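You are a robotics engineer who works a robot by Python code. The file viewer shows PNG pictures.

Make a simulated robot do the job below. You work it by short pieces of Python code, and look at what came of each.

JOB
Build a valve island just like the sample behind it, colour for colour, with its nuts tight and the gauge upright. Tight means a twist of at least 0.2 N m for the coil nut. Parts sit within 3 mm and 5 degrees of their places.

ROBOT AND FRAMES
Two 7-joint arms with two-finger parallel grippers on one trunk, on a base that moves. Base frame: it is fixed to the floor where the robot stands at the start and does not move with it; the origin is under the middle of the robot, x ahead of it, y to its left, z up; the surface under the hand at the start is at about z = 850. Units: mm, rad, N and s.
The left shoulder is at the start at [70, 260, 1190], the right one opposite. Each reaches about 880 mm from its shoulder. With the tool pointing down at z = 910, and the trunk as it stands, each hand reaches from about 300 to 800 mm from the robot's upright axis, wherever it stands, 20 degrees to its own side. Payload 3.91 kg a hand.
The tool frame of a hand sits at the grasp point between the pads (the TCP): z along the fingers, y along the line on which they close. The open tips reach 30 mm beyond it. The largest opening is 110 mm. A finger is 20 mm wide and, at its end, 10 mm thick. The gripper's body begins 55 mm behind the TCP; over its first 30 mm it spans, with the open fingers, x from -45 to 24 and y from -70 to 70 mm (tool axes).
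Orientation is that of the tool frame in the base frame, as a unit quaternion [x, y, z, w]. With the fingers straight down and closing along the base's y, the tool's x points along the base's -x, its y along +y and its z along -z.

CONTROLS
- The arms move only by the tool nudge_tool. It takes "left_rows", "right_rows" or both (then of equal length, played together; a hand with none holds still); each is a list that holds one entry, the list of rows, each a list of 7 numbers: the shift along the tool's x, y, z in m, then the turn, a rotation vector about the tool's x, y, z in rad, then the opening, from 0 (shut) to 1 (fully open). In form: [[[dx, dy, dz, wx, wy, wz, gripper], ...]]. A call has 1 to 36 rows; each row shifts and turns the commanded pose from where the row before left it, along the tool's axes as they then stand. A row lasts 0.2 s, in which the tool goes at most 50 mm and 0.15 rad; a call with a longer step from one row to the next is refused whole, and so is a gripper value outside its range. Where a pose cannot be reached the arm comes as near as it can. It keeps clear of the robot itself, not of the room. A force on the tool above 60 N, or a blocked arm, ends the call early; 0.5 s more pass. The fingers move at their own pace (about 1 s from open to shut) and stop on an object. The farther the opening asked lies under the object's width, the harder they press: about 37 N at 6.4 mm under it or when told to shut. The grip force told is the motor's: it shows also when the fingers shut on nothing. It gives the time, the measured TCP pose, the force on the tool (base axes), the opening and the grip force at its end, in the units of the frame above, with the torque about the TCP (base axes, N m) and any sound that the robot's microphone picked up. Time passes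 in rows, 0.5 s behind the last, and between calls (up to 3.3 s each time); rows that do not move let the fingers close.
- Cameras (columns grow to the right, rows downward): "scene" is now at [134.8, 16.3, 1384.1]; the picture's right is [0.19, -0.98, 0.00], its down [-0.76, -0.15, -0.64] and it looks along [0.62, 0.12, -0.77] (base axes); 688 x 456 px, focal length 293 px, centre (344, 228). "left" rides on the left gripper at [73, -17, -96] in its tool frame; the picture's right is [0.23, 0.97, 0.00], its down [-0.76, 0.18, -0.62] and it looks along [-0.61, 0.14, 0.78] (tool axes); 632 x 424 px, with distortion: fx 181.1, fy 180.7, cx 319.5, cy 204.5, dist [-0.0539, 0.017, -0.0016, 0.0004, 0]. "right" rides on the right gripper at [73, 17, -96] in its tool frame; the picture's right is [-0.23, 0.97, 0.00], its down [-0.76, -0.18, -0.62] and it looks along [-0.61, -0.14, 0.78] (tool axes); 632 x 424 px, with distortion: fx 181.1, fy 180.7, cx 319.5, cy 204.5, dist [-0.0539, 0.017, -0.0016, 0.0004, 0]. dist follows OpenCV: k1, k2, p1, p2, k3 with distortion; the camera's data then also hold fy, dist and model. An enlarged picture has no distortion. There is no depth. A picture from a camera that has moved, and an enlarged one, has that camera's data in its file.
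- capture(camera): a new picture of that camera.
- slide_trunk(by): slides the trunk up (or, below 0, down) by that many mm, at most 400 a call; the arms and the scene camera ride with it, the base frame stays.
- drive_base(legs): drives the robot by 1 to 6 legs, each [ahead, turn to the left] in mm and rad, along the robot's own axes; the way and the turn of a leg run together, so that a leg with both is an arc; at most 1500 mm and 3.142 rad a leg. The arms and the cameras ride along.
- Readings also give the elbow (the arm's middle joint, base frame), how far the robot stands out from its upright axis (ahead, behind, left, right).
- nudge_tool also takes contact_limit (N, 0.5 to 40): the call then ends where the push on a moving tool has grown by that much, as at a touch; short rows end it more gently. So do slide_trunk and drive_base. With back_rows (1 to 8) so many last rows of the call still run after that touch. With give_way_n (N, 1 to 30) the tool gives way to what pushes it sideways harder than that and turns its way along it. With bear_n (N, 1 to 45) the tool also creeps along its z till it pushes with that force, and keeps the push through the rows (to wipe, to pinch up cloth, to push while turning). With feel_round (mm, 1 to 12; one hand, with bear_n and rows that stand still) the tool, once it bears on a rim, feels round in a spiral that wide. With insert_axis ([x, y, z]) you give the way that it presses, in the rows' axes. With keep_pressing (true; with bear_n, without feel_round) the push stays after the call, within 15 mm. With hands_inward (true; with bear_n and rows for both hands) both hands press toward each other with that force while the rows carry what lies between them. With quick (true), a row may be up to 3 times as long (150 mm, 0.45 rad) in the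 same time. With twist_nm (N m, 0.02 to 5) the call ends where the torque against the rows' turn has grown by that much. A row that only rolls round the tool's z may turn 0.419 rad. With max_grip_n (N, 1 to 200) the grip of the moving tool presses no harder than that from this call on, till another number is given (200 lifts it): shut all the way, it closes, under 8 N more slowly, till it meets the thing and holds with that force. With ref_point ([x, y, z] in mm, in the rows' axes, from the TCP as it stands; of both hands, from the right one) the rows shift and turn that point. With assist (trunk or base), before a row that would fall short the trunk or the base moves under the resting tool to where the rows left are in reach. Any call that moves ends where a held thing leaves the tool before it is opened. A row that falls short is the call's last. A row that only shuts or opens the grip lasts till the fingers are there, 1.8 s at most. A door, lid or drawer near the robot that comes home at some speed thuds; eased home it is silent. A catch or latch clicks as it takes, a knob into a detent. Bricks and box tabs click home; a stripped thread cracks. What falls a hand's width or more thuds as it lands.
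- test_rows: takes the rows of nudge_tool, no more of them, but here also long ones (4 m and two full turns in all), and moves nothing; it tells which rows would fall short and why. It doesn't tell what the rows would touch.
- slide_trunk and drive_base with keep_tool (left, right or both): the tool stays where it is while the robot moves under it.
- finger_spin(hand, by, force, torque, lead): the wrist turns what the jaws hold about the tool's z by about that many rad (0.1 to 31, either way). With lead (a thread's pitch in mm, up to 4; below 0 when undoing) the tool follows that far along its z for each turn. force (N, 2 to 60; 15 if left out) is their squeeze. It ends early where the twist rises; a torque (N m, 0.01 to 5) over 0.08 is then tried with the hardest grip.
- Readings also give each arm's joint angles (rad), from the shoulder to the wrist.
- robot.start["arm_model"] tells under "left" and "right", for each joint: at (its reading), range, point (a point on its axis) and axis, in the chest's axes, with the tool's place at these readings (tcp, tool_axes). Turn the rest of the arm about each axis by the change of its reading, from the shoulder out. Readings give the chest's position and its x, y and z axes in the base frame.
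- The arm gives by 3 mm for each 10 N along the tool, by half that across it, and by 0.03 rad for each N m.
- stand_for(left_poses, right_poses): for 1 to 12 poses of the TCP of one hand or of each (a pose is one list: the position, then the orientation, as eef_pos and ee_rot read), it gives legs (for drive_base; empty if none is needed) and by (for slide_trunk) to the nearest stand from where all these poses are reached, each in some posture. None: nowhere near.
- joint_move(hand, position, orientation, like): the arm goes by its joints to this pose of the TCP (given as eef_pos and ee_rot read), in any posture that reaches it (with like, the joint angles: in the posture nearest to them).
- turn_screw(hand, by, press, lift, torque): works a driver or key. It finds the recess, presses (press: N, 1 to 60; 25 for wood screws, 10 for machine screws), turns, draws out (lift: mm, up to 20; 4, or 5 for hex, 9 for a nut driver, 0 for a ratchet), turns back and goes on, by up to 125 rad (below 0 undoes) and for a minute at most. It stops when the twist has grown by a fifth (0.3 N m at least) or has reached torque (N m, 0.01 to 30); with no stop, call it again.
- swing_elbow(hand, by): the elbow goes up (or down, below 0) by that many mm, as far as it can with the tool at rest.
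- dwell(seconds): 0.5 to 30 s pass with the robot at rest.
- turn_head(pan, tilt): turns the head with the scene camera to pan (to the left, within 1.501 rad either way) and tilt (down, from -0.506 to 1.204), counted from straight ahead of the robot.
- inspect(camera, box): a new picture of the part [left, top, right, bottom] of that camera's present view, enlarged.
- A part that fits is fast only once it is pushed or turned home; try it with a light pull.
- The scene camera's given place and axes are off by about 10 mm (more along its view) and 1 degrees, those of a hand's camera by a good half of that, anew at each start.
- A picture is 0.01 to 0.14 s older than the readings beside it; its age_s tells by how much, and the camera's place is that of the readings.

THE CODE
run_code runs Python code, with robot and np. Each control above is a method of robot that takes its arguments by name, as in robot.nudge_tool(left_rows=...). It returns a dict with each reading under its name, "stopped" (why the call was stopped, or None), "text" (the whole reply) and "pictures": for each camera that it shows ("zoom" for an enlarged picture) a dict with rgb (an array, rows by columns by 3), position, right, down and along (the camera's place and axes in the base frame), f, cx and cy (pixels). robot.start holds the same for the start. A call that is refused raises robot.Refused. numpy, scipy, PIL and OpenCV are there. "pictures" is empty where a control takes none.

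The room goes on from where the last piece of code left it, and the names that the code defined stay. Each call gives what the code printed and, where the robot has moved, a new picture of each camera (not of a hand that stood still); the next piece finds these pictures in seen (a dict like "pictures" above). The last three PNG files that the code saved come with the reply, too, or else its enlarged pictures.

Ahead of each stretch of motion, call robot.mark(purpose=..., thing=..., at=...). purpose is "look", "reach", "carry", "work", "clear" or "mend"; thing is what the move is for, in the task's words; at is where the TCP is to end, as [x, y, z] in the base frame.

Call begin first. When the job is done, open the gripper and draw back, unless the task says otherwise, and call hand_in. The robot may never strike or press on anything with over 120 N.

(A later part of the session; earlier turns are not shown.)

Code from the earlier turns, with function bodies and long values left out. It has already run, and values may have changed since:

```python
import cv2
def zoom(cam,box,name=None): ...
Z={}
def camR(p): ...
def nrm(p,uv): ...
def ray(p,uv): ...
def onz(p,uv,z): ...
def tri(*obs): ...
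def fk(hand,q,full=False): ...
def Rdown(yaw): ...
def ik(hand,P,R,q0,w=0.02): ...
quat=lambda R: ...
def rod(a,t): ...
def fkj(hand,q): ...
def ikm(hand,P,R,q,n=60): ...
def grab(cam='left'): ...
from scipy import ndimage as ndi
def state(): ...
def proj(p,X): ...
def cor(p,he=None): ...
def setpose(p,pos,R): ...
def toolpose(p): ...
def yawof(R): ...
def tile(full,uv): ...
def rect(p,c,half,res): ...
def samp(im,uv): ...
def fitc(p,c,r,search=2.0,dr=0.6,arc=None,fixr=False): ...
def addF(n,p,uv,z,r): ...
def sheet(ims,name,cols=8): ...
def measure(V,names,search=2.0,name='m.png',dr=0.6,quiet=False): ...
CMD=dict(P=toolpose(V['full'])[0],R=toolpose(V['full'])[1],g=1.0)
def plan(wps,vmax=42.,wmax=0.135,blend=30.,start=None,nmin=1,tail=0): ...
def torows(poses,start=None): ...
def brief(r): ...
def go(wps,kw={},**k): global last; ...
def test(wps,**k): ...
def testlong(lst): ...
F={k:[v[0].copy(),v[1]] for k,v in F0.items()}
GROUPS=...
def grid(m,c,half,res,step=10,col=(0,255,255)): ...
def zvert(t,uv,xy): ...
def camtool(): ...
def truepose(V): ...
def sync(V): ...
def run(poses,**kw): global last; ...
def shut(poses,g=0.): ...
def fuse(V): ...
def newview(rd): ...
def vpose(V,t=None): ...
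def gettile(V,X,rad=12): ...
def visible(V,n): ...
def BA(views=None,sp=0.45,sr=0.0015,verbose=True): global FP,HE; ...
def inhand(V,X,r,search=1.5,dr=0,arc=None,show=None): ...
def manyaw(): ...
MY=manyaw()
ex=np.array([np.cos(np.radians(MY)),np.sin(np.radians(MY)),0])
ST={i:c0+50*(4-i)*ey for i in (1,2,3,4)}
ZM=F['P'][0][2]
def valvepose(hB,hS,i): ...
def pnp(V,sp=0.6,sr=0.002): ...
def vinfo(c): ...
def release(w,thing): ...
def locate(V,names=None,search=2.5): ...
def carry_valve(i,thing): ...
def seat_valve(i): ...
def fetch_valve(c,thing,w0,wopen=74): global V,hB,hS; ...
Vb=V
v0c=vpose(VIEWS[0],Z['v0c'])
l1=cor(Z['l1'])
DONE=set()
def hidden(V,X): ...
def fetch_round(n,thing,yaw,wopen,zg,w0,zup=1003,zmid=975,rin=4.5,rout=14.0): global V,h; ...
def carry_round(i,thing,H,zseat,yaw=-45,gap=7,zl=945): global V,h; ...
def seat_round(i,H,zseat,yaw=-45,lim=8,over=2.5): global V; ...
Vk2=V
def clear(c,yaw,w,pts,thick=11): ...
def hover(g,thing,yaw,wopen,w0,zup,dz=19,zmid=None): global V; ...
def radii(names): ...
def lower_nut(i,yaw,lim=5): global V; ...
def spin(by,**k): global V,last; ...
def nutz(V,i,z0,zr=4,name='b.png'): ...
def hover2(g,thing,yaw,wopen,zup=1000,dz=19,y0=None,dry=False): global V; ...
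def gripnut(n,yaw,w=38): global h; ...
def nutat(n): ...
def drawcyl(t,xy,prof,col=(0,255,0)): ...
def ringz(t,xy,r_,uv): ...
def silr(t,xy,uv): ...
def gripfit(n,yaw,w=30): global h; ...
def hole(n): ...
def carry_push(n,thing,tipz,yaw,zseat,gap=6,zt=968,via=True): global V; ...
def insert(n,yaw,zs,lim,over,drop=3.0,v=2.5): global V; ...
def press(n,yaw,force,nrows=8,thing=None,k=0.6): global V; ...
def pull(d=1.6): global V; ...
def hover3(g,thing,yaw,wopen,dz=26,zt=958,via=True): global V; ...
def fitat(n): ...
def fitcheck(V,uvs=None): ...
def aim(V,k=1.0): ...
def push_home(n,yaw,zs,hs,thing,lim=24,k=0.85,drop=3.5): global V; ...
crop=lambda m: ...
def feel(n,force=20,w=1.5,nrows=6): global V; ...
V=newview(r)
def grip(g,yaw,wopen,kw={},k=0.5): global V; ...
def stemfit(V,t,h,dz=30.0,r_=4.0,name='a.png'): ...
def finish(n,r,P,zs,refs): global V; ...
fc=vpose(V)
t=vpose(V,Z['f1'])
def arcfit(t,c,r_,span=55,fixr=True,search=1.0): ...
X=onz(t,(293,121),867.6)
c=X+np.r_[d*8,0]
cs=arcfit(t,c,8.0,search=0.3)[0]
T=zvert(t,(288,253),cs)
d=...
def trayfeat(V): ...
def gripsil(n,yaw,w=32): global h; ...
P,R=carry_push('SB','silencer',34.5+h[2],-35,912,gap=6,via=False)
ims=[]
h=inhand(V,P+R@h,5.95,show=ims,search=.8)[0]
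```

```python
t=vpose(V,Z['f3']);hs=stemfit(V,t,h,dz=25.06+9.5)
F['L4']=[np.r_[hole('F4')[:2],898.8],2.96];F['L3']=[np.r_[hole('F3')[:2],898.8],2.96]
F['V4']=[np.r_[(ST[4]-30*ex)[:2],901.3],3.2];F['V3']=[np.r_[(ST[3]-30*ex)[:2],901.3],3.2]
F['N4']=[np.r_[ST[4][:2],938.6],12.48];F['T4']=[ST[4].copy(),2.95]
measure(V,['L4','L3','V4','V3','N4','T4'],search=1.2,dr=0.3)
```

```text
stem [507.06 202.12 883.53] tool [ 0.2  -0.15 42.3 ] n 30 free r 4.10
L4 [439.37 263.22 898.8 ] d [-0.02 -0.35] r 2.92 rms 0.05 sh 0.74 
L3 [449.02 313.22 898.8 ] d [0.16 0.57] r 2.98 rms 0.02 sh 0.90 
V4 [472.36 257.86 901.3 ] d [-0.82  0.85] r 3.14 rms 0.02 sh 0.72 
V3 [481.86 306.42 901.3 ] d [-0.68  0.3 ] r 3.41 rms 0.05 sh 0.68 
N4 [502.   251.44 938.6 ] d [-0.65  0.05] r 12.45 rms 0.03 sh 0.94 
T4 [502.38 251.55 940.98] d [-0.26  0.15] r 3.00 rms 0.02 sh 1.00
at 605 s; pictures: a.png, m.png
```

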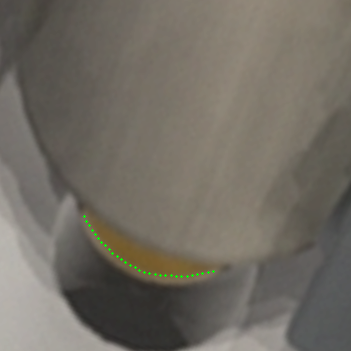

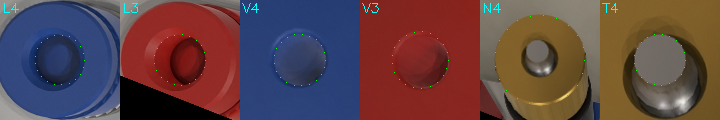

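```python
fc=vpose(V)
LM=['L4','L3','V4','V3','N4','T4']
for n in LM:
    o=V['obs'][n]['x'];d=camR(fc)@np.r_[o,1];z=F[n][0][2];F[n][0]=fc['position']+d*(z-fc['position'][2])/d[2]
MAN=GROUPS['man']+['L4','L3','V4','N4','T4']
zs=ZM+0.7+25.06+h[2]
r,P,R=push_home('SB',-35,zs,hs+[0.1,0,0],'silencer',lim=22,k=1.0,drop=2.5)
print(finish('SB',r,P,zs,['SF','G','P','L4']))
Z['f3']=zoom('left',[270,130,370,197],'b.png')
```

```text
seat z 910.9792200845592 xy [507.19 201.71]
t=607.7 P=[507.2, 201.1, 911.2] yaw=-35.0 F=[-1.5, 1.6, 4.9] T=[0.03, 0.1, 0.0] w=14.2 g=37.0 q=[1.173, 1.583, -1.878, 1.92, -0.895, -0.218, 2.04] | stopped: stopped in row 12 (left hand): the force on the tool changed by as much as was asked; the commanded pose now lies on the row's line, as far along as the tool got | ["left joints allow a turn about the tool's z of: [4.887, -0.873]", 'heard: snap', "stopped in row 12 (left hand): the force on the tool changed by as much as was asked; the commanded pose now lies on the row's line, as far along as the tool got"]
  pnp 7 d [-0.06  0.4   0.42  1.38  0.11 -0.38] res sigma rms 0.20 max 0.4 L4
  true [507.16 201.74 911.68] yaw -34.97 tilt [0.04 0.01] true-cmd [ 0.35  0.58 12.81]
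t=608.6 P=[507.3, 201.2, 911.3] yaw=-35.0 F=[-3.7, -1.0, -5.4] T=[-0.02, 0.1, 0.05] w=14.2 g=37.5 q=[1.173, 1.585, -1.874, 1.923, -0.897, -0.216, 2.042] | stopped: None | ["left joints allow a turn about the tool's z of: [4.887, -0.873]"]
  mean force [-3.14, -0.82, -4.59]
  pnp 4 d [-0.05  0.04  0.29 -0.03 -0.08 -0.29] res sigma rms 0.21 max 0.4 SF
  true [507.28 201.85 911.73] yaw -34.98 tilt [-0.12 -0.08] true-cmd [ 0.46  0.69 -3.36]
rose 0.05139535163459641 above seat 0.6995110090679191
True
at 609 s; pictures: scene, left, m.png, b.png
```

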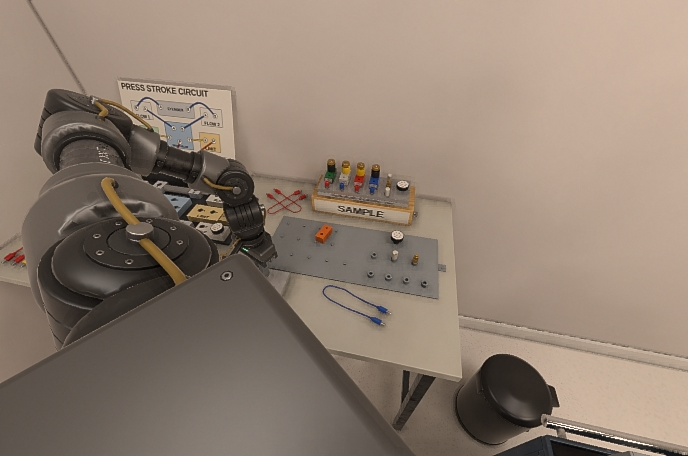

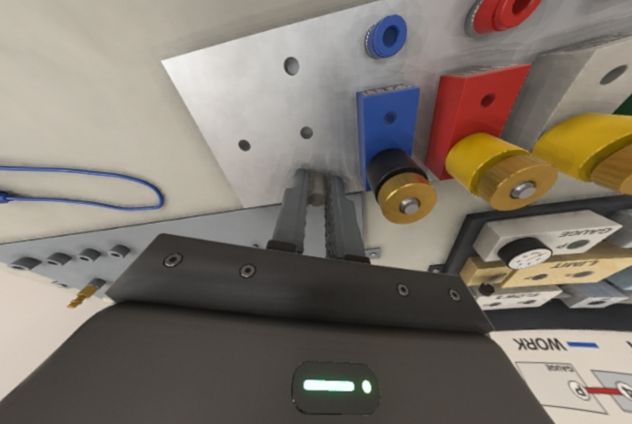

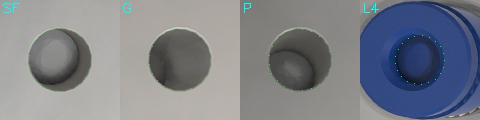

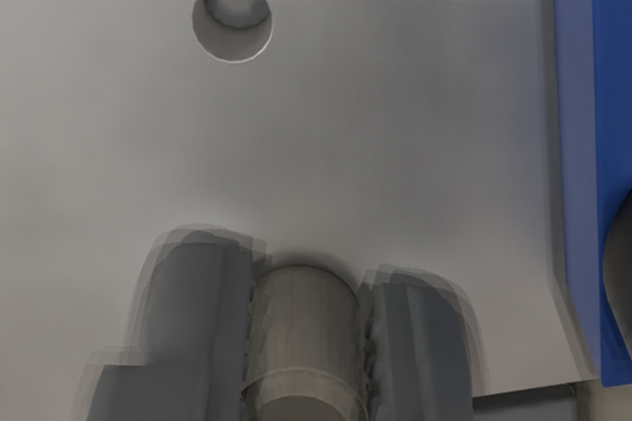

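```python
release(26,'silencer')
P,R=hover3(np.array([568.3,-230.3,900.5]),'brass supply plug',-45,32,dz=32,via=False)
Z['f1']=zoom('left',[270,135,370,202],'b.png')
Z['s2h']=zoom('left',[350,130,450,197],'c.png');Vp=V
```

```text
t=609.8 P=[507.6, 201.2, 911.2] yaw=-35.0 F=[-0.4, -0.4, 0.1] T=[-0.01, -0.04, 0.02] w=26.3 g=0.0 q=[1.171, 1.585, -1.874, 1.922, -0.897, -0.216, 2.04] | stopped: None | ["left joints allow a turn about the tool's z of: [4.887, -0.873]"]
t=613.3 P=[569.2, -230.4, 932.5] yaw=-45.2 F=[-0.3, 0.1, -0.1] T=[0.01, 0.01, 0.05] w=32.4 g=0.1 q=[1.403, 0.482, -1.805, 1.016, -1.227, 0.03, 2.161] | stopped: None | ["left joints allow a turn about the tool's z of: [5.585, -1.047]"]
  pnp 3 d [-0.5  -0.16 -0.22 -0.51  0.88 -0.17] res sigma rms 0.21 max 0.3 c3
  true [ 569.16 -230.05  932.16] yaw -45.17 tilt [0.15 0.11] true-cmd [ 0.86  0.25 -0.34]
at 613 s; pictures: scene, left, m.png, b.png, c.png
```

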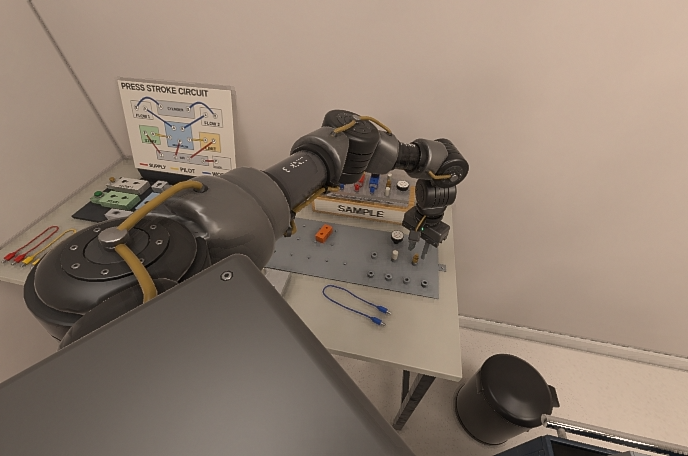

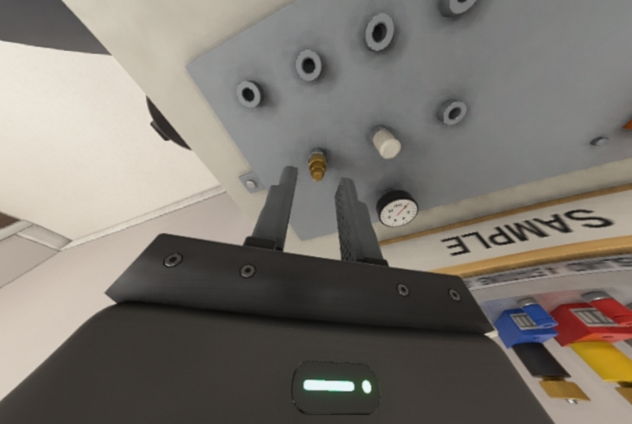

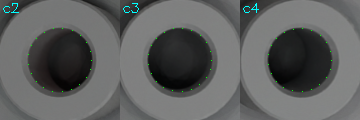

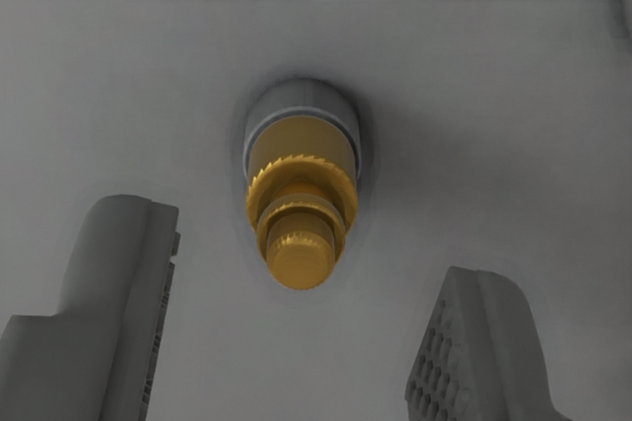

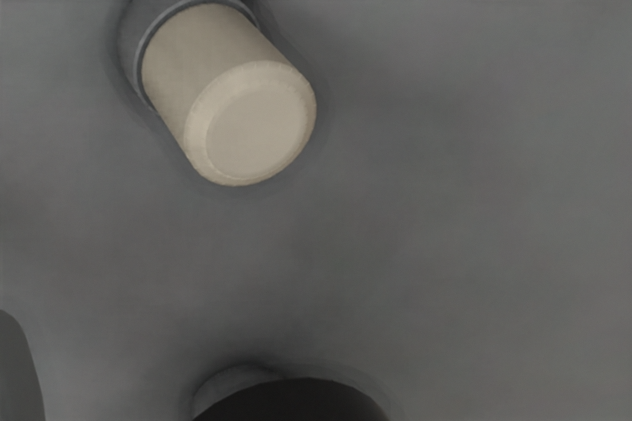

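```python
t=vpose(V,Z['f1'])
X=onz(t,(301,115),867.6);d=(X-t['position'])[:2];d/=np.linalg.norm(d);c=X+np.r_[d*8,0]
print('shoulder',arcfit(t,c,8.0,search=0.3),arcfit(t,c,8.0,fixr=False,search=0.3))
cs=arcfit(t,c,8.0,search=0.3)[0]
print([(round(silr(t,cs,a),2),round(silr(t,cs,b),2)) for a,b in [((246,205),(358,205)),((248.5,165),(355,165)),((256,240),(346,240)),((266,258),(335,258))]])
print('body top',ringz(t,cs,8,(301,154)),'top',zvert(t,(300,267),cs))
PL=cs.copy()
t2=vpose(V,Z['s2h']);c=fitc(t2,onz(t2,(256,131),892.66),5.95,1,0);print('s2',c);F['s2']=[c[0],5.95]
addF('c5',vpose(V),(453,113),865.8,4.54);measure(V,['c5'],dr=0);o=V['obs']['c5']['x'];fc=vpose(V);d=camR(fc)@np.r_[o,1];F['c5'][0]=fc['position']+d*(865.8-fc['position'][2])/d[2]
Z['gau4']=zoom('left',[350,175,450,242],'c.png')
Z['gs']=zoom('left',[440,255,560,335])
```

```text
shoulder (array([ 567.2 , -228.58,  867.6 ]), 8.0, np.float64(0.015017723736234646), np.float64(1.0)) (array([ 567.25, -228.6 ,  867.6 ]), np.float64(8.036267056312745), np.float64(0.014806268826802594), np.float64(0.9333333333333333))
[(np.float64(-7.79), np.float64(7.96)), (np.float64(-7.99), np.float64(7.93)), (np.float64(-6.02), np.float64(6.04)), (np.float64(-4.54), np.float64(4.48))]
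body top 880.8095749734073 top [ 567.16 -228.65  897.37]
s2 (array([ 579.61, -169.91,  892.66]), np.float64(6.031680144401661), np.float64(0.04678184145019408), np.float64(0.4166666666666667))
c5 [ 590.44 -110.93  865.8 ] d [1.02 0.98] r 4.57 rms 0.01 sh 1.00
at 613 s; pictures: m.png, c.png
```

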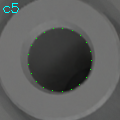

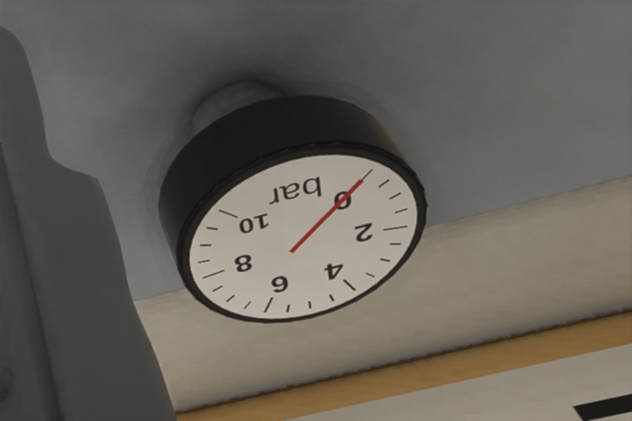

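```python
r=grip(np.r_[PL[:2],900.2],-45,32)
P,R=locate(V,trayfeat(V))
t=vpose(V,zoom('left',[270,145,370,212],'c.png'))
c=arcfit(t,PL,8.0,span=40,search=2.5);print(c);hsh=R.T@(c[0]-P);print('shoulder in tool',hsh)
assert 13<last['left_gripper_width']<17 and abs(hsh[0])<4
h=hsh.copy()
P,R=carry_push('P','brass supply plug',9.5+h[2],-30,911,gap=6,via=False)
Z['f3']=zoom('left',[270,130,370,197],'b.png');print(hole('P'))
```

```text
t=615.5 P=[567.2, -230.4, 901.8] yaw=-45.2 F=[-0.4, 0.4, 0.0] T=[0.0, -0.03, 0.01] w=14.5 g=37.4 q=[1.346, 0.454, -1.813, 0.937, -1.178, 0.038, 2.119] | stopped: None | ["left joints allow a turn about the tool's z of: [5.585, -1.047]"]
  pnp 4 d [-0.23  0.18 -0.53  0.05  0.46 -0.58] res sigma rms 0.14 max 0.3 c3
  true [ 567.63 -228.98  900.78] yaw -45.17 tilt [-0.32  0.02] true-cmd [ 0.86 -0.28  0.25]
(array([ 567.01, -228.72,  867.6 ]), 8.0, np.float64(0.01040714696282754), np.float64(1.0))
shoulder in tool [ 0.49 -0.13 33.19]
t=619.0 P=[470.7, 209.1, 926.3] yaw=-30.1 F=[-0.1, 0.5, 0.1] T=[0.01, 0.02, 0.02] w=14.5 g=36.8 q=[1.173, 1.66, -1.871, 2.073, -0.927, -0.279, 2.18] | stopped: None | ["left joints allow a turn about the tool's z of: [5.061, -0.698]"]
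  pnp 7 d [ 0.2  -0.95 -0.13  1.92 -0.42  0.64] res sigma rms 1.41 max 4.8 L4
  true [470.8  208.8  926.79] yaw -30.10 tilt [-0.21  0.01] true-cmd [0.73 0.   0.62]
[469.58 208.93 877.7 ]
at 619 s; pictures: scene, left, c.png, m.png, b.png
```

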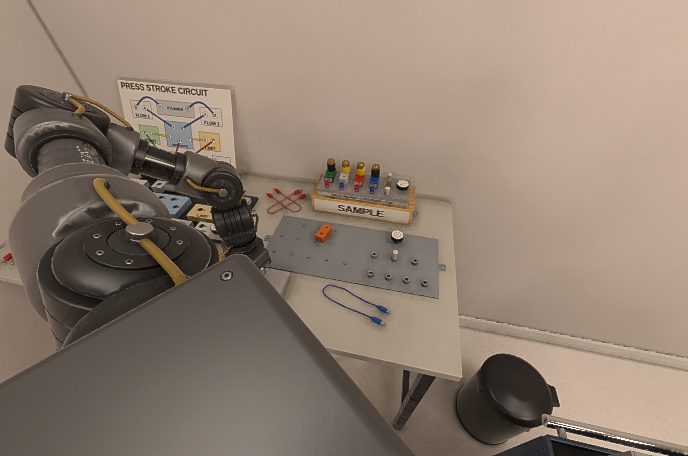

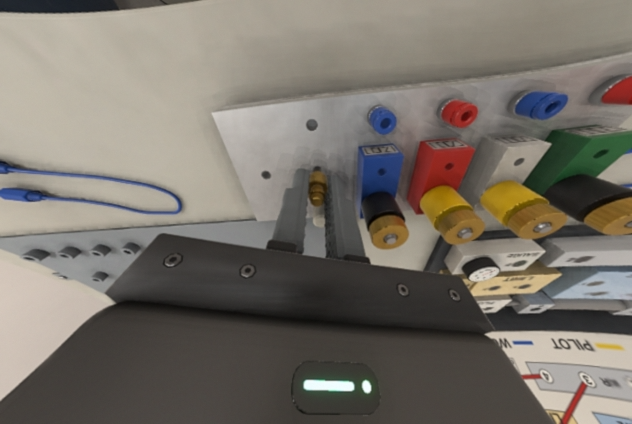

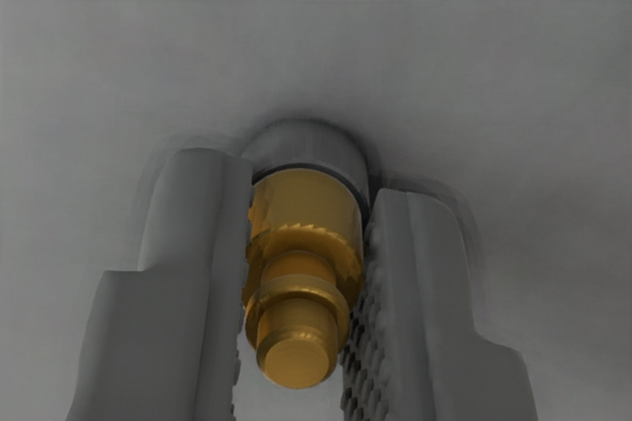

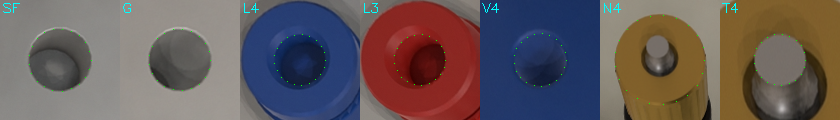

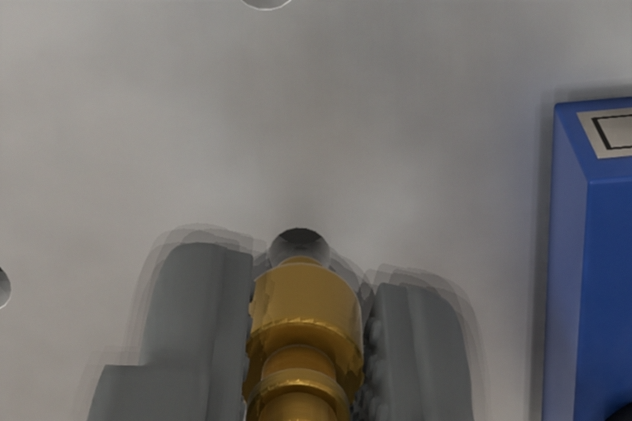

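```python
oL4=V['obs'].pop('L4');del V['pose'];pnp(V);P,R=truepose(V);print(P,yawof(R))
fc=vpose(V);d=camR(fc)@np.r_[oL4['x'],1];X=fc['position']+d*(898.8-fc['position'][2])/d[2];print('L4',X,F['L4'][0]);F['L4'][0]=X
t=vpose(V,Z['f3']);print('port rim',arcfit(t,hole('P'),4.29,span=75,search=0.5),hole('P'))
c=arcfit(t,P+R@h,8.0,span=40,search=0.6);print('shoulder',R.T@(c[0]-P),c[2:])
hs=stemfit(V,t,h,dz=9.5)
```

```text
pnp 6 d [ 0.2  -0.82 -0.1   1.58 -0.26  0.02] res sigma rms 0.58 max 1.3 V4
[470.76 208.85 926.82] -30.13562755118542
L4 [439.46 263.79 898.8 ] [439.37 263.22 898.8 ]
port rim (array([469.62, 208.9 , 877.7 ]), 4.29, np.float64(0.01902070966359629), np.float64(1.0)) [469.58 208.93 877.7 ]
shoulder [ 0.51 -0.15 33.19] (np.float64(0.025213907735692653), np.float64(0.5))
  stem [470.44 208.88 884.14] tool [ 0.15 -0.05 42.68] n 31 free r 3.84
at 619 s; pictures: a.png
```

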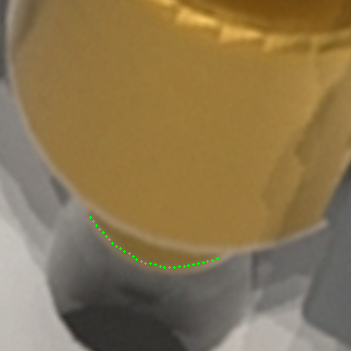

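```python
zs=ZM+1.0+h[2]
r,P,R=push_home('P',-30,zs,[0.33,-0.1],'brass supply plug',lim=22,k=0.95,drop=3)
print(finish('P',r,P,zs,['SF','G','L4','N4']))
Z['f3']=zoom('left',[270,130,370,197],'b.png')
```

```text
seat z 911.6634955081365 xy [469.92 208.85]
t=621.9 P=[468.9, 209.3, 911.3] yaw=-30.3 F=[-0.9, -2.8, -1.5] T=[-0.09, 0.05, -0.04] w=14.5 g=37.1 q=[1.134, 1.634, -1.897, 2.046, -0.852, -0.295, 2.159] | stopped: stopped in row 12 (left hand): the force on the tool changed by as much as was asked; the commanded pose now lies on the row's line, as far along as the tool got | ["left joints allow a turn about the tool's z of: [5.061, -0.698]", 'heard: snap', "stopped in row 12 (left hand): the force on the tool changed by as much as was asked; the commanded pose now lies on the row's line, as far along as the tool got"]
  pnp 5 d [-0.11 -0.12 -0.7   0.27  0.66  0.83] res sigma rms 0.54 max 1.2 V4
  true [469.89 209.08 910.85] yaw -30.14 tilt [-0.01 -0.24] true-cmd [ 0.63  0.28 11.84]
t=622.8 P=[468.9, 209.3, 911.3] yaw=-30.3 F=[-1.6, -3.8, -6.4] T=[-0.07, 0.03, -0.01] w=14.5 g=36.9 q=[1.133, 1.634, -1.897, 2.049, -0.85, -0.298, 2.161] | stopped: None | ["left joints allow a turn about the tool's z of: [5.061, -0.698]"]
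  mean force [-1.4, -3.31, -5.29]
  pnp 3 d [-0.17 -0.05 -0.72  0.01  0.33  0.52] res sigma rms 0.29 max 0.5 SF
  true [469.86 209.07 910.84] yaw -30.16 tilt [ 0.04 -0.24] true-cmd [ 0.61  0.28 -1.61]
rose -0.006071979473063038 above seat -0.8140060515009964
True
at 623 s; pictures: scene, left, m.png, b.png
```

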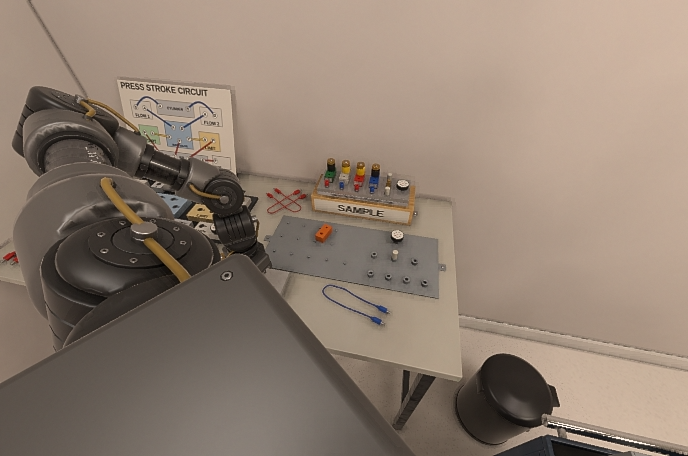

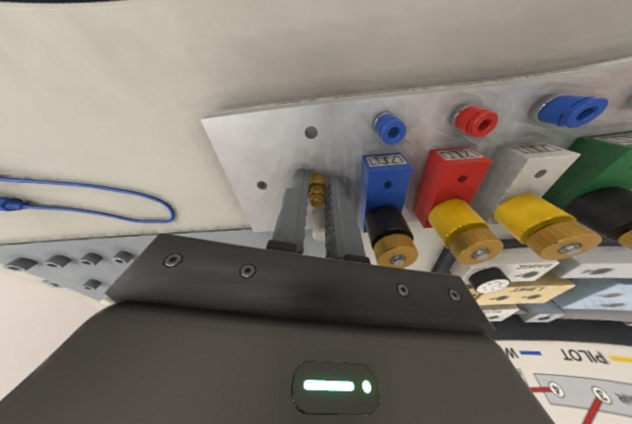

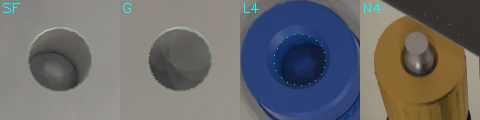

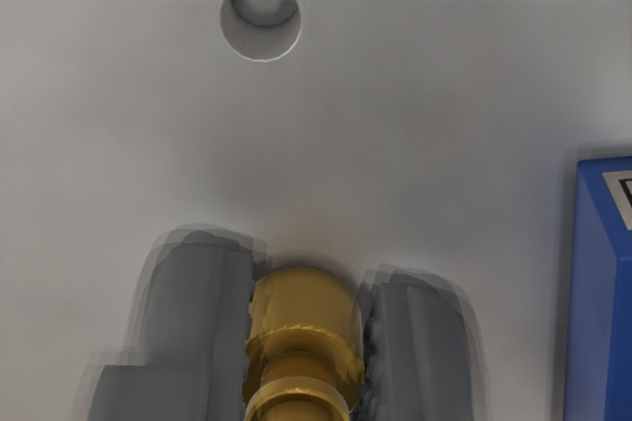

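```python
MAN=GROUPS['man']+['L4','L3','N4','T4']
release(26,'brass supply plug')
P,R=hover3(np.r_[F['s2'][0][:2],901.5],'silencer',-42,32,dz=30,via=False)
t=gettile(V,F['s2'][0],10);c=fitc(t,F['s2'][0],5.95,1.5,0);print(c)
if c[3]>0.7:F['s2'][0]=c[0]
Vs2=V;Z['gau5']=zoom('left',[285,190,395,262])
gripsil('s2',-42)
assert 13<last['left_gripper_width']<17 and abs(h[0])<4
P,R=carry_push('SF','silencer',34.5+h[2],-30,912,gap=6,via=False)
ims=[];h=inhand(V,P+R@h,5.95,show=ims,search=.8)[0];print(hole('SF'))
Z['f3']=zoom('left',[270,130,370,197],'b.png')
t=vpose(V,Z['f3']);print('port rim',arcfit(t,hole('SF'),4.29,span=75,search=0.5),hole('SF'));hs=stemfit(V,t,h,dz=25.06+9.5)
```

```text
t=624.5 P=[469.0, 209.5, 911.1] yaw=-30.3 F=[0.9, 0.8, 1.0] T=[-0.03, -0.01, 0.03] w=26.4 g=0.0 q=[1.131, 1.634, -1.897, 2.046, -0.85, -0.297, 2.159] | stopped: None | ["left joints allow a turn about the tool's z of: [5.061, -0.698]"]
t=627.5 P=[580.8, -168.5, 932.4] yaw=-41.8 F=[-0.1, 0.8, 0.4] T=[-0.01, -0.03, 0.02] w=32.3 g=0.0 q=[1.384, 0.661, -1.766, 1.208, -1.229, -0.031, 2.217] | stopped: None | ["left joints allow a turn about the tool's z of: [5.585, -0.873]"]
  pnp 7 d [ 0.01  0.06 -0.62  0.5  -0.67 -1.61] res sigma rms 0.23 max 0.4 oS
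  true [ 580.6  -168.16  931.16] yaw -41.98 tilt [ 0.04 -0.06] true-cmd [ 0.99  1.75 -0.34]
(array([ 578.9 , -169.81,  892.66]), np.float64(5.952434926910774), np.float64(0.018621214916366202), np.float64(0.9166666666666666))
t=629.6 P=[579.8, -170.1, 902.1] yaw=-41.8 F=[0.3, -0.1, 0.5] T=[0.02, -0.01, -0.01] w=14.4 g=37.0 q=[1.33, 0.632, -1.773, 1.143, -1.178, -0.037, 2.183] | stopped: None | ["left joints allow a turn about the tool's z of: [5.585, -0.873]"]
  pnp 5 d [-0.23  0.49 -0.91  0.37  0.68 -1.86] res sigma rms 0.23 max 0.5 c1
  true [ 579.08 -169.8   901.63] yaw -41.96 tilt [0.   0.02] true-cmd [ 0.67  0.89 -0.21]
  held: world [ 578.91 -169.77  892.66] r 5.96 rms 0.04 sh 0.69 tool [ 0.15 -0.09  8.97]
t=632.9 P=[432.3, 215.4, 926.8] yaw=-29.8 F=[-0.2, 0.2, -0.4] T=[0.01, 0.01, 0.01] w=14.4 g=36.5 q=[1.152, 1.703, -1.904, 2.19, -0.895, -0.358, 2.22] | stopped: None | ["left joints allow a turn about the tool's z of: [5.061, -0.698]"]
  pnp 2 d [ 0.45  0.07  0.69  0.35 -1.16  0.33] res sigma rms 0.24 max 0.4 L4
  true [434.11 216.03 927.82] yaw -29.84 tilt [-0.07  0.04] true-cmd [ 1.66 -0.07  0.87]
  held: world [433.9  216.05 918.85] r 5.95 rms 0.02 sh 0.78 tool [ 0.18 -0.09  8.97]
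[432.28 216.09 877.72]
port rim (array([432.14, 216.12, 877.72]), 4.29, np.float64(0.014460694212809842), np.float64(1.0)) [432.28 216.09 877.72]
  stem [433.94 216.07 884.29] tool [ 0.11 -0.05 43.53] n 29 free r 3.92
at 633 s; pictures: scene, left, m.png, b.png, a.png
```

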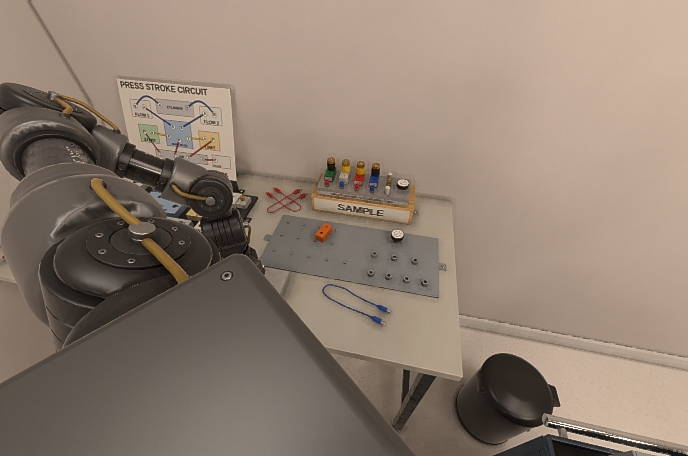

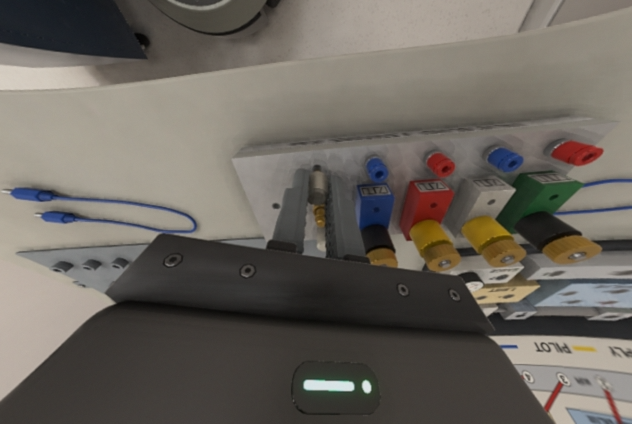

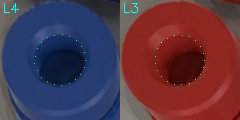

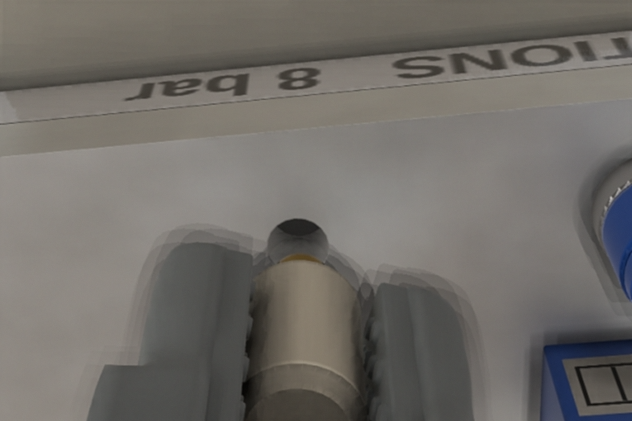

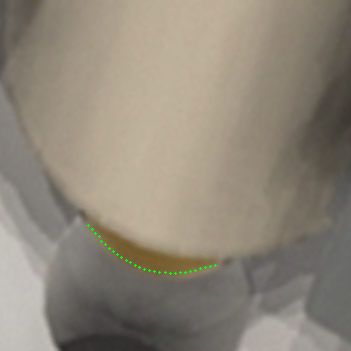

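```python
measure(V,['G'],search=1.5,dr=0)
c=arcfit(t,hole('SF'),4.29,span=75,search=0.5)[0];xc=(c-t['position'])@camR(t);V['obs']['SF']=dict(x=xc[:2]/xc[2],r=0,sh=1)
del V['pose'];pnp(V);P,R=truepose(V);print(P)
zs=ZM+1.0+25.06+h[2]
r,P,R=push_home('SF',-30,zs,[0.2,-0.08],'silencer',lim=22,k=0.92,drop=3.5)
print(finish('SF',r,P,zs,['G','L4','L3']))
Z['f3']=zoom('left',[270,130,370,197],'b.png')
```

```text
G [460.75 163.76 877.69] d [-0.13 -0.01] r 4.27 rms 0.04 sh 1.00 
  pnp 4 d [ 0.49  0.06  0.67  0.09 -1.38  0.99] res sigma rms 0.20 max 0.4 SF
[434.19 216.04 927.82]
seat z 912.5057271942046 xy [432.49 216.06]
t=635.7 P=[433.3, 215.6, 912.2] yaw=-29.9 F=[1.0, -0.6, 3.2] T=[-0.07, -0.02, 0.0] w=14.4 g=36.9 q=[1.117, 1.677, -1.937, 2.162, -0.822, -0.375, 2.196] | stopped: stopped in row 12 (left hand): the force on the tool changed by as much as was asked; the commanded pose now lies on the row's line, as far along as the tool got | ["left joints allow a turn about the tool's z of: [5.061, -0.698]", 'heard: snap', "stopped in row 12 (left hand): the force on the tool changed by as much as was asked; the commanded pose now lies on the row's line, as far along as the tool got"]
  pnp 2 d [-0.52  0.32  0.53  0.73  0.09  1.22] res sigma rms 0.37 max 0.5 L3
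  true [432.49 216.32 912.49] yaw -29.82 tilt [-0.04 -0.04] true-cmd [ 1.59  0.2  12.85]
t=636.6 P=[433.3, 215.5, 912.3] yaw=-29.8 F=[1.5, -1.4, -5.4] T=[0.03, -0.07, 0.0] w=14.4 g=37.4 q=[1.115, 1.676, -1.936, 2.168, -0.827, -0.38, 2.203] | stopped: None | ["left joints allow a turn about the tool's z of: [5.061, -0.698]"]
  mean force [1.25, -1.16, -5.31]
  pnp 3 d [-0.75  0.17  0.6   0.29  0.19  0.83] res sigma rms 0.24 max 0.4 L3
  true [432.31 216.19 912.87] yaw -29.79 tilt [-0.07 -0.03] true-cmd [ 1.41  0.07 -2.4 ]
rose 0.3810887917917398 above seat -0.019982948416100044
True
at 637 s; pictures: scene, left, m.png, b.png
```

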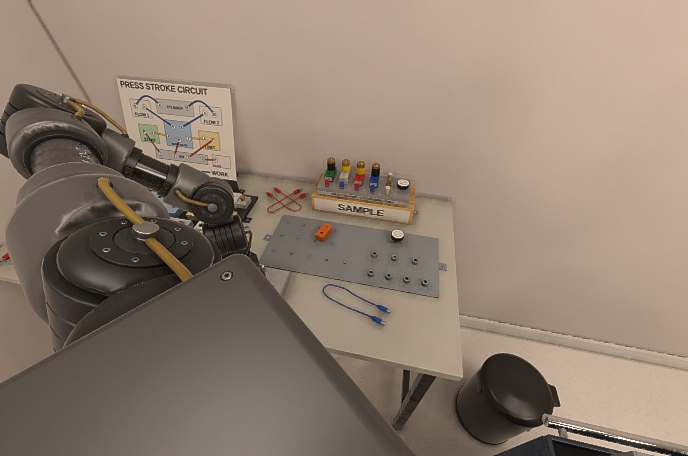

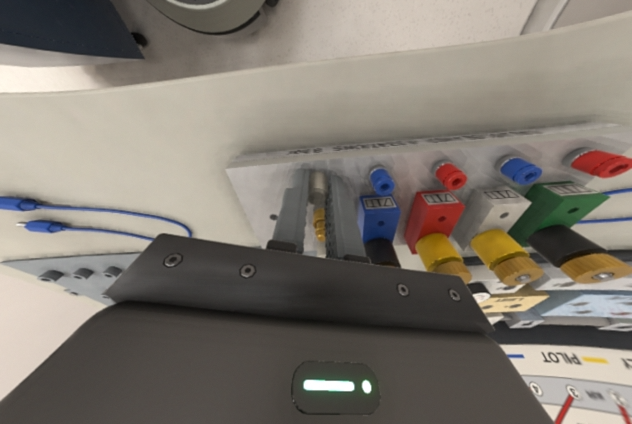

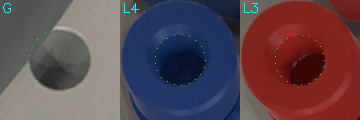

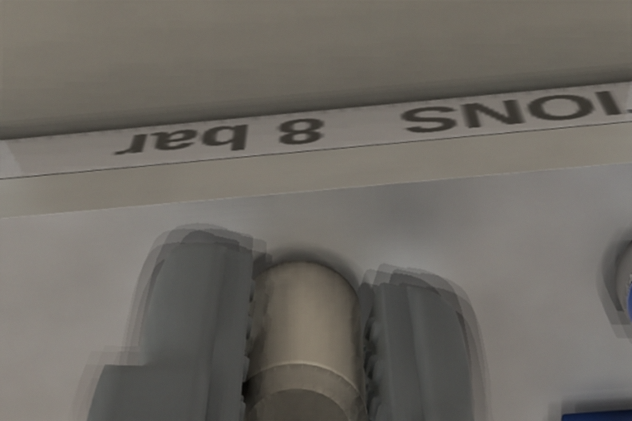

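```python
tg3=vpose(Vk2,Z['gau3']);tg4=vpose(Vp,Z['gau4']);tg1=vpose(Vb,Z['gau'])
GC,e=tri((tg3,(305,281)),(tg4,(292,251)),(tg1,(272,276)));print(GC,e)
def rot_rect(t,c,yaw,half=26,res=0.1):
    m=rect(t,c,half*1.45,res);n=m.shape[0];M=cv2.getRotationMatrix2D(((n-1)/2,(n-1)/2),-yaw,1);m=cv2.warpAffine(m,M,(n,n));k=int(half/res);o=(n-1)//2
    m=m[o-k:o+k+1,o-k:o+k+1].copy();cv2.line(m,(k,0),(k,2*k),(0,255,0),1);return m
ims=[]
for t in (tg3,tg4):
    c=fitc(t,onz(t,(305,281) if t is tg3 else (292,251),GC[2]),18.5,1,1.2);print(c);ims.append(rot_rect(t,c[0],MY))
# sample gauge
lg=cor(Z['lg']);s4=Z['s4']
SG=onz(l1,(133,254),968.5);c=fitc(lg,SG,18.5,2,1.5);print(c);ims.append(rot_rect(lg,c[0],MY))
SG4=onz(s4,(104,265),968.5);c4=fitc(s4,SG4,18.5,2,1.5);print(c4);ims.append(rot_rect(s4,c4[0],MY))
sheet(ims,'a.png',cols=2)
# direction of the sample's manifold
a=onz(v0c,(178,178),966);b=onz(v0c,(522,216),966);print('sample yaw',-np.degrees(np.arctan2((b-a)[0],(b-a)[1])),np.linalg.norm(b-a))
a=onz(s4,(282,203),966);b=onz(s4,(568,195),966);print('sample yaw in right camera',-np.degrees(np.arctan2((b-a)[0],(b-a)[1])),np.linalg.norm(b-a))
```

```text
[ 652.21 -185.7   888.65] [np.float64(0.17257275964308252), np.float64(0.19351890731983531), np.float64(0.03490828330305647)]
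(array([ 651.26, -184.46,  888.65]), np.float64(18.65952199276811), np.float64(0.0507288946697874), np.float64(0.5138888888888888))
(array([ 650.75, -184.55,  888.65]), np.float64(18.725631869186582), np.float64(0.06533883431629221), np.float64(0.5833333333333334))
(array([ 802.46, -206.97,  968.5 ]), np.float64(18.066190123395703), np.float64(0.050460539187661885), np.float64(1.0))
(array([ 784.06, -200.5 ,  968.5 ]), np.float64(17.583895337337644), np.float64(0.1312101076117187), np.float64(1.0))
sample yaw -10.65829548671628 151.3673845125058
sample yaw in right camera -10.994204013709526 146.92772828735949
at 637 s; pictures: a.png
```

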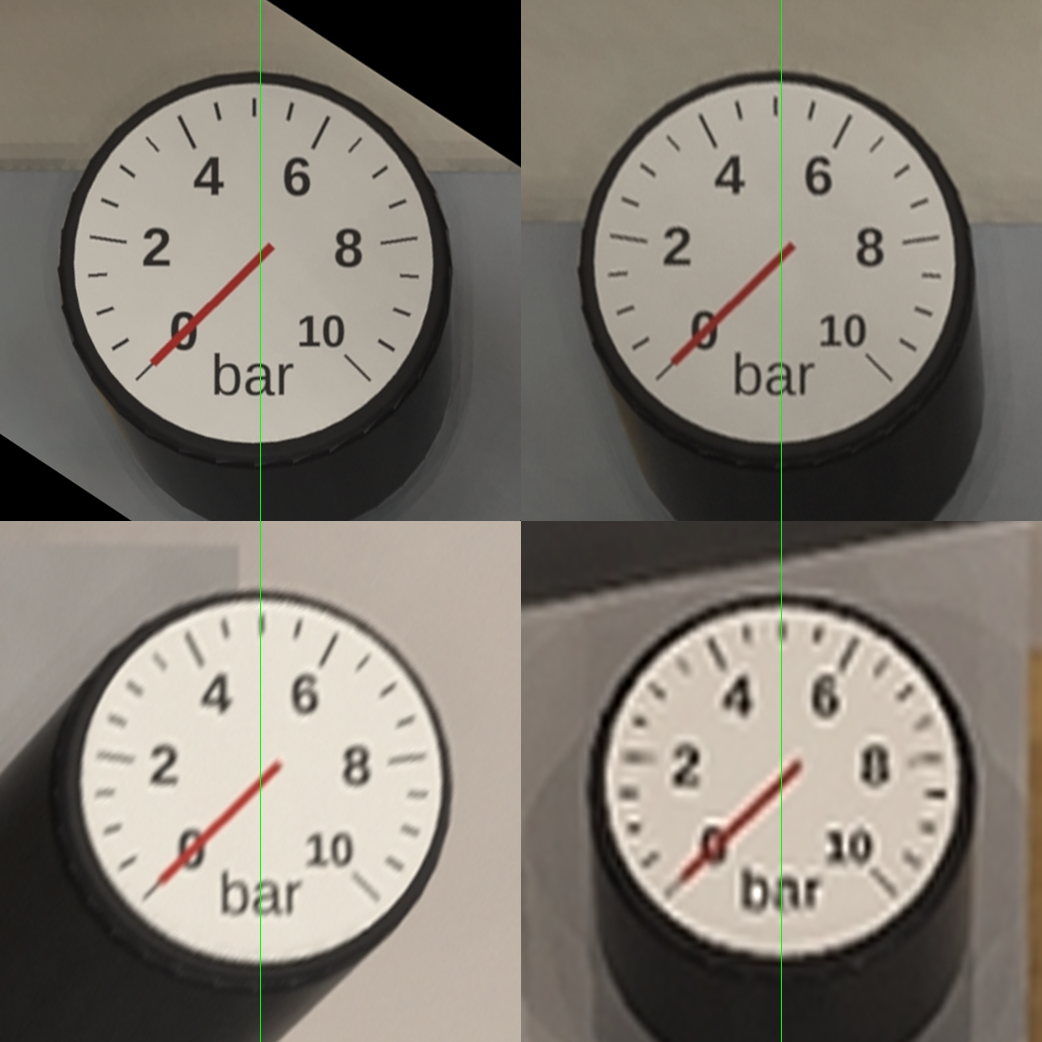

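```python
P,R=truepose(V);F['SFt']=[np.r_[hole('SF')[:2],903.6],5.95];F['SBt']=[np.r_[hole('SB')[:2],903.6],5.95];print(P+R@h)
CMD['P'][:2]+=[0.8,0.4]
release(26,'silencer')
GY=-55.
P,R=hover3(np.array([651.0,-184.0,907.]),'gauge',GY,54,dz=26,via=False)
Z['f1']=zoom('left',[265,135,375,208],'b.png')
```

```text
[432.1 216.2 903.9]
t=638.0 P=[430.5, 216.3, 913.1] yaw=-29.8 F=[-0.7, 0.0, 0.2] T=[0.0, -0.02, 0.01] w=26.3 g=0.0 q=[1.114, 1.676, -1.937, 2.168, -0.824, -0.382, 2.201] | stopped: None | ["left joints allow a turn about the tool's z of: [5.061, -0.698]"]
t=641.5 P=[652.0, -182.0, 931.9] yaw=-54.8 F=[-1.2, 0.4, 0.3] T=[-0.03, 0.0, -0.01] w=54.2 g=0.0 q=[1.405, 0.468, -1.934, 0.651, -1.176, 0.244, 1.695] | stopped: None | ["left joints allow a turn about the tool's z of: [5.061, -1.745]"]
  pnp 2 d [ 0.19 -0.    0.08 -0.24 -0.15 -1.82] res sigma rms 0.16 max 0.2 c5
  true [ 652.09 -182.37  932.17] yaw -54.93 tilt [ 0.06 -0.06] true-cmd [ 1.09  1.63 -0.83]
at 642 s; pictures: scene, left, m.png, b.png
```

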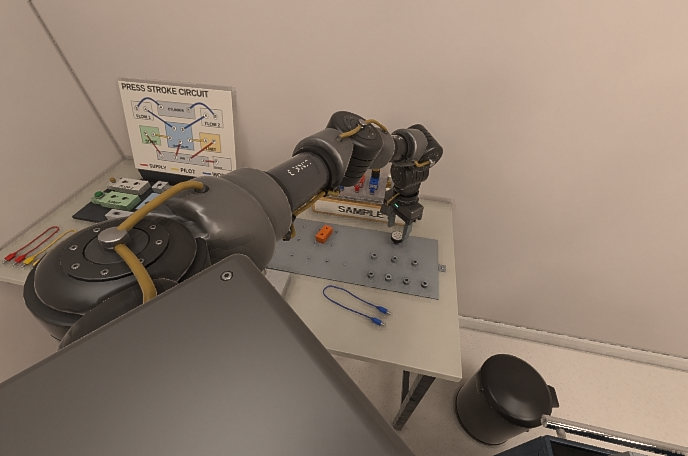

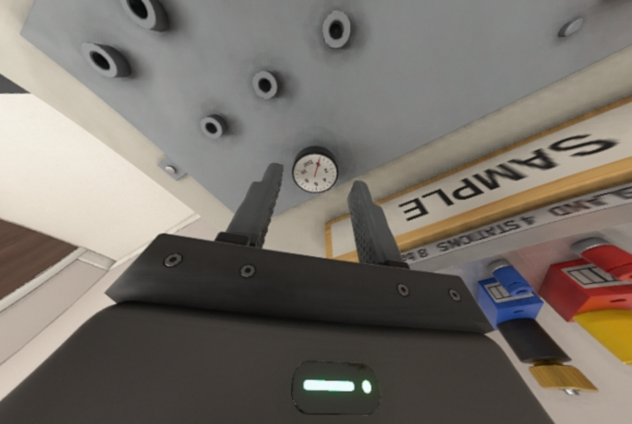

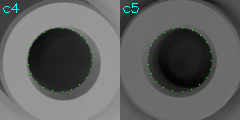

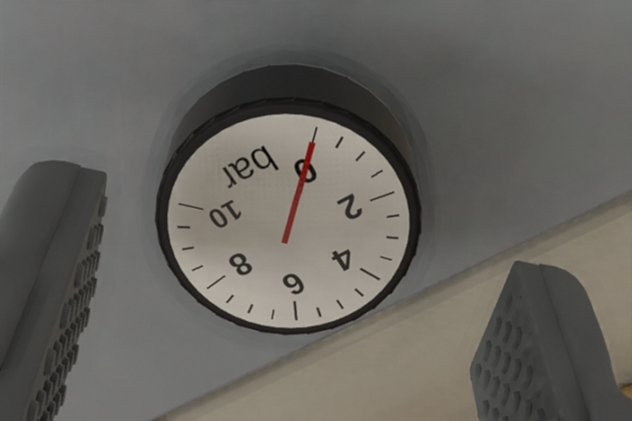

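```python
fc=vpose(V)
addF('c6',fc,(264,85),865.8,4.54);addF('c7',fc,(211,127),865.8,4.54);measure(V,['c6','c7'],dr=0)
for n in('c6','c7'):
    d=camR(fc)@np.r_[V['obs'][n]['x'],1];F[n][0]=fc['position']+d*(865.8-fc['position'][2])/d[2]
t=vpose(V,Z['f1']);obs=[]
for tt,uv in((t,(288,226)),(tg4,(302,240)),(tg3,(318,262)),(tg1,(283,268))):
    c=fitc(tt,onz(tt,uv,889),18.0,1.5,0.3);print(c);obs.append((tt,proj(tt,c[0])[0]))
GC,e=tri(*obs);print(GC,e)
c=fitc(t,onz(t,obs[0][1],GC[2]),18.0,0.3,0);print(c);GC=c[0];RD=c[1]
print('case r',silr(t,GC,(155,220)),silr(t,GC,(422,232)),'case bottom',ringz(t,GC,20,(291,64)))
def dialyaw(t,c):
    "direction of the dial from its tick marks and figures, by its 2, 8 and 0, 10 symmetry of ticks"
    im=t['rgb'].astype(np.float32).mean(-1);th=np.radians(np.arange(-180,180,0.1));rr=np.linspace(14.9,16.2,6)
    X=c+np.stack([np.cos(th)[:,None]*rr,np.sin(th)[:,None]*rr,0*th[:,None]*rr],-1);uv=proj(t,X.reshape(-1,3))
    pr=ndi.map_coordinates(im,[uv[:,1]-.5,uv[:,0]-.5],order=1).reshape(len(th),-1).mean(1);pr=ndi.gaussian_filter1d(pr,60,mode='wrap')-pr
    ys=np.arange(-40,20,0.05);sc=[np.interp((y+np.arange(-135,135.1,13.5)+180)%360-180,np.degrees(th),pr).sum() for y in ys];return ys[np.argmax(sc)]
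print('dial yaw',dialyaw(t,GC),'manifold',MY)
```

```text
c6 [ 578.95 -169.89  865.8 ] d [0.7  0.37] r 4.55 rms 0.01 sh 1.00 
c7 [ 567.48 -228.83  865.8 ] d [ 0.85 -0.5 ] r 4.55 rms 0.01 sh 1.00 
(array([ 650.56, -183.66,  889.  ]), np.float64(18.005795352636664), np.float64(0.01602513687031649), np.float64(1.0))
(array([ 650.37, -183.82,  889.  ]), np.float64(18.01187320054182), np.float64(0.017290236565514743), np.float64(1.0))
(array([ 650.87, -183.71,  889.  ]), np.float64(17.899040749193457), np.float64(0.017613547558160237), np.float64(1.0))
(array([ 650.82, -183.31,  889.  ]), np.float64(17.990966338994163), np.float64(0.019433951744303526), np.float64(1.0))
[ 650.89 -183.74  888.72] [np.float64(0.21291069288520148), np.float64(0.16096702926481568), np.float64(0.1774029685113856), np.float64(0.19229509854084734)]
(array([ 650.67, -183.77,  888.72]), np.float64(18.043578798006052), np.float64(0.016079123056793182), np.float64(1.0))
case r -19.3619256810406 19.451873421806717 case bottom 875.3295169253245
dial yaw -11.000000000001648 manifold -10.797840390470451
at 642 s; pictures: m.png
```

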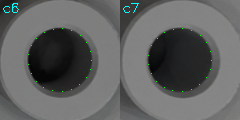

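```python
GC=np.array([650.56,-183.66,889.0])
r=grip(np.r_[GC[:2],906.5],GY,54)
P,R=locate(V,trayfeat(V))
t=vpose(V,zoom('left',[265,150,375,223],'b.png'))
c=fitc(t,GC,18.0,2.5,0);print(c);h=R.T@(c[0]-P);dy=dialyaw(t,c[0]);print('tool',h,'dial yaw',dy,'hand yaw',yawof(R))
```

```text
t=644.0 P=[652.0, -183.8, 905.8] yaw=-54.8 F=[1.3, 0.6, 0.9] T=[-0.05, -0.07, 0.03] w=38.4 g=37.5 q=[1.354, 0.422, -1.953, 0.56, -1.136, 0.276, 1.674] | stopped: None | ["left joints allow a turn about the tool's z of: [5.061, -1.571]"]
  pnp 4 d [-1.44 -0.24  0.19 -0.48  1.   -1.28] res sigma rms 0.20 max 0.3 c4
  true [ 650.1  -184.06  906.68] yaw -54.86 tilt [ 0.11 -0.01] true-cmd [ 0.09  0.42 -0.65]
(array([ 649.98, -183.97,  889.  ]), np.float64(18.00465448771428), np.float64(0.01588056085950129), np.float64(1.0))
tool [ 0.16 -0.07 17.68] dial yaw -11.000000000001648 hand yaw -54.86276351915532
at 644 s; pictures: scene, left, m.png, b.png
```

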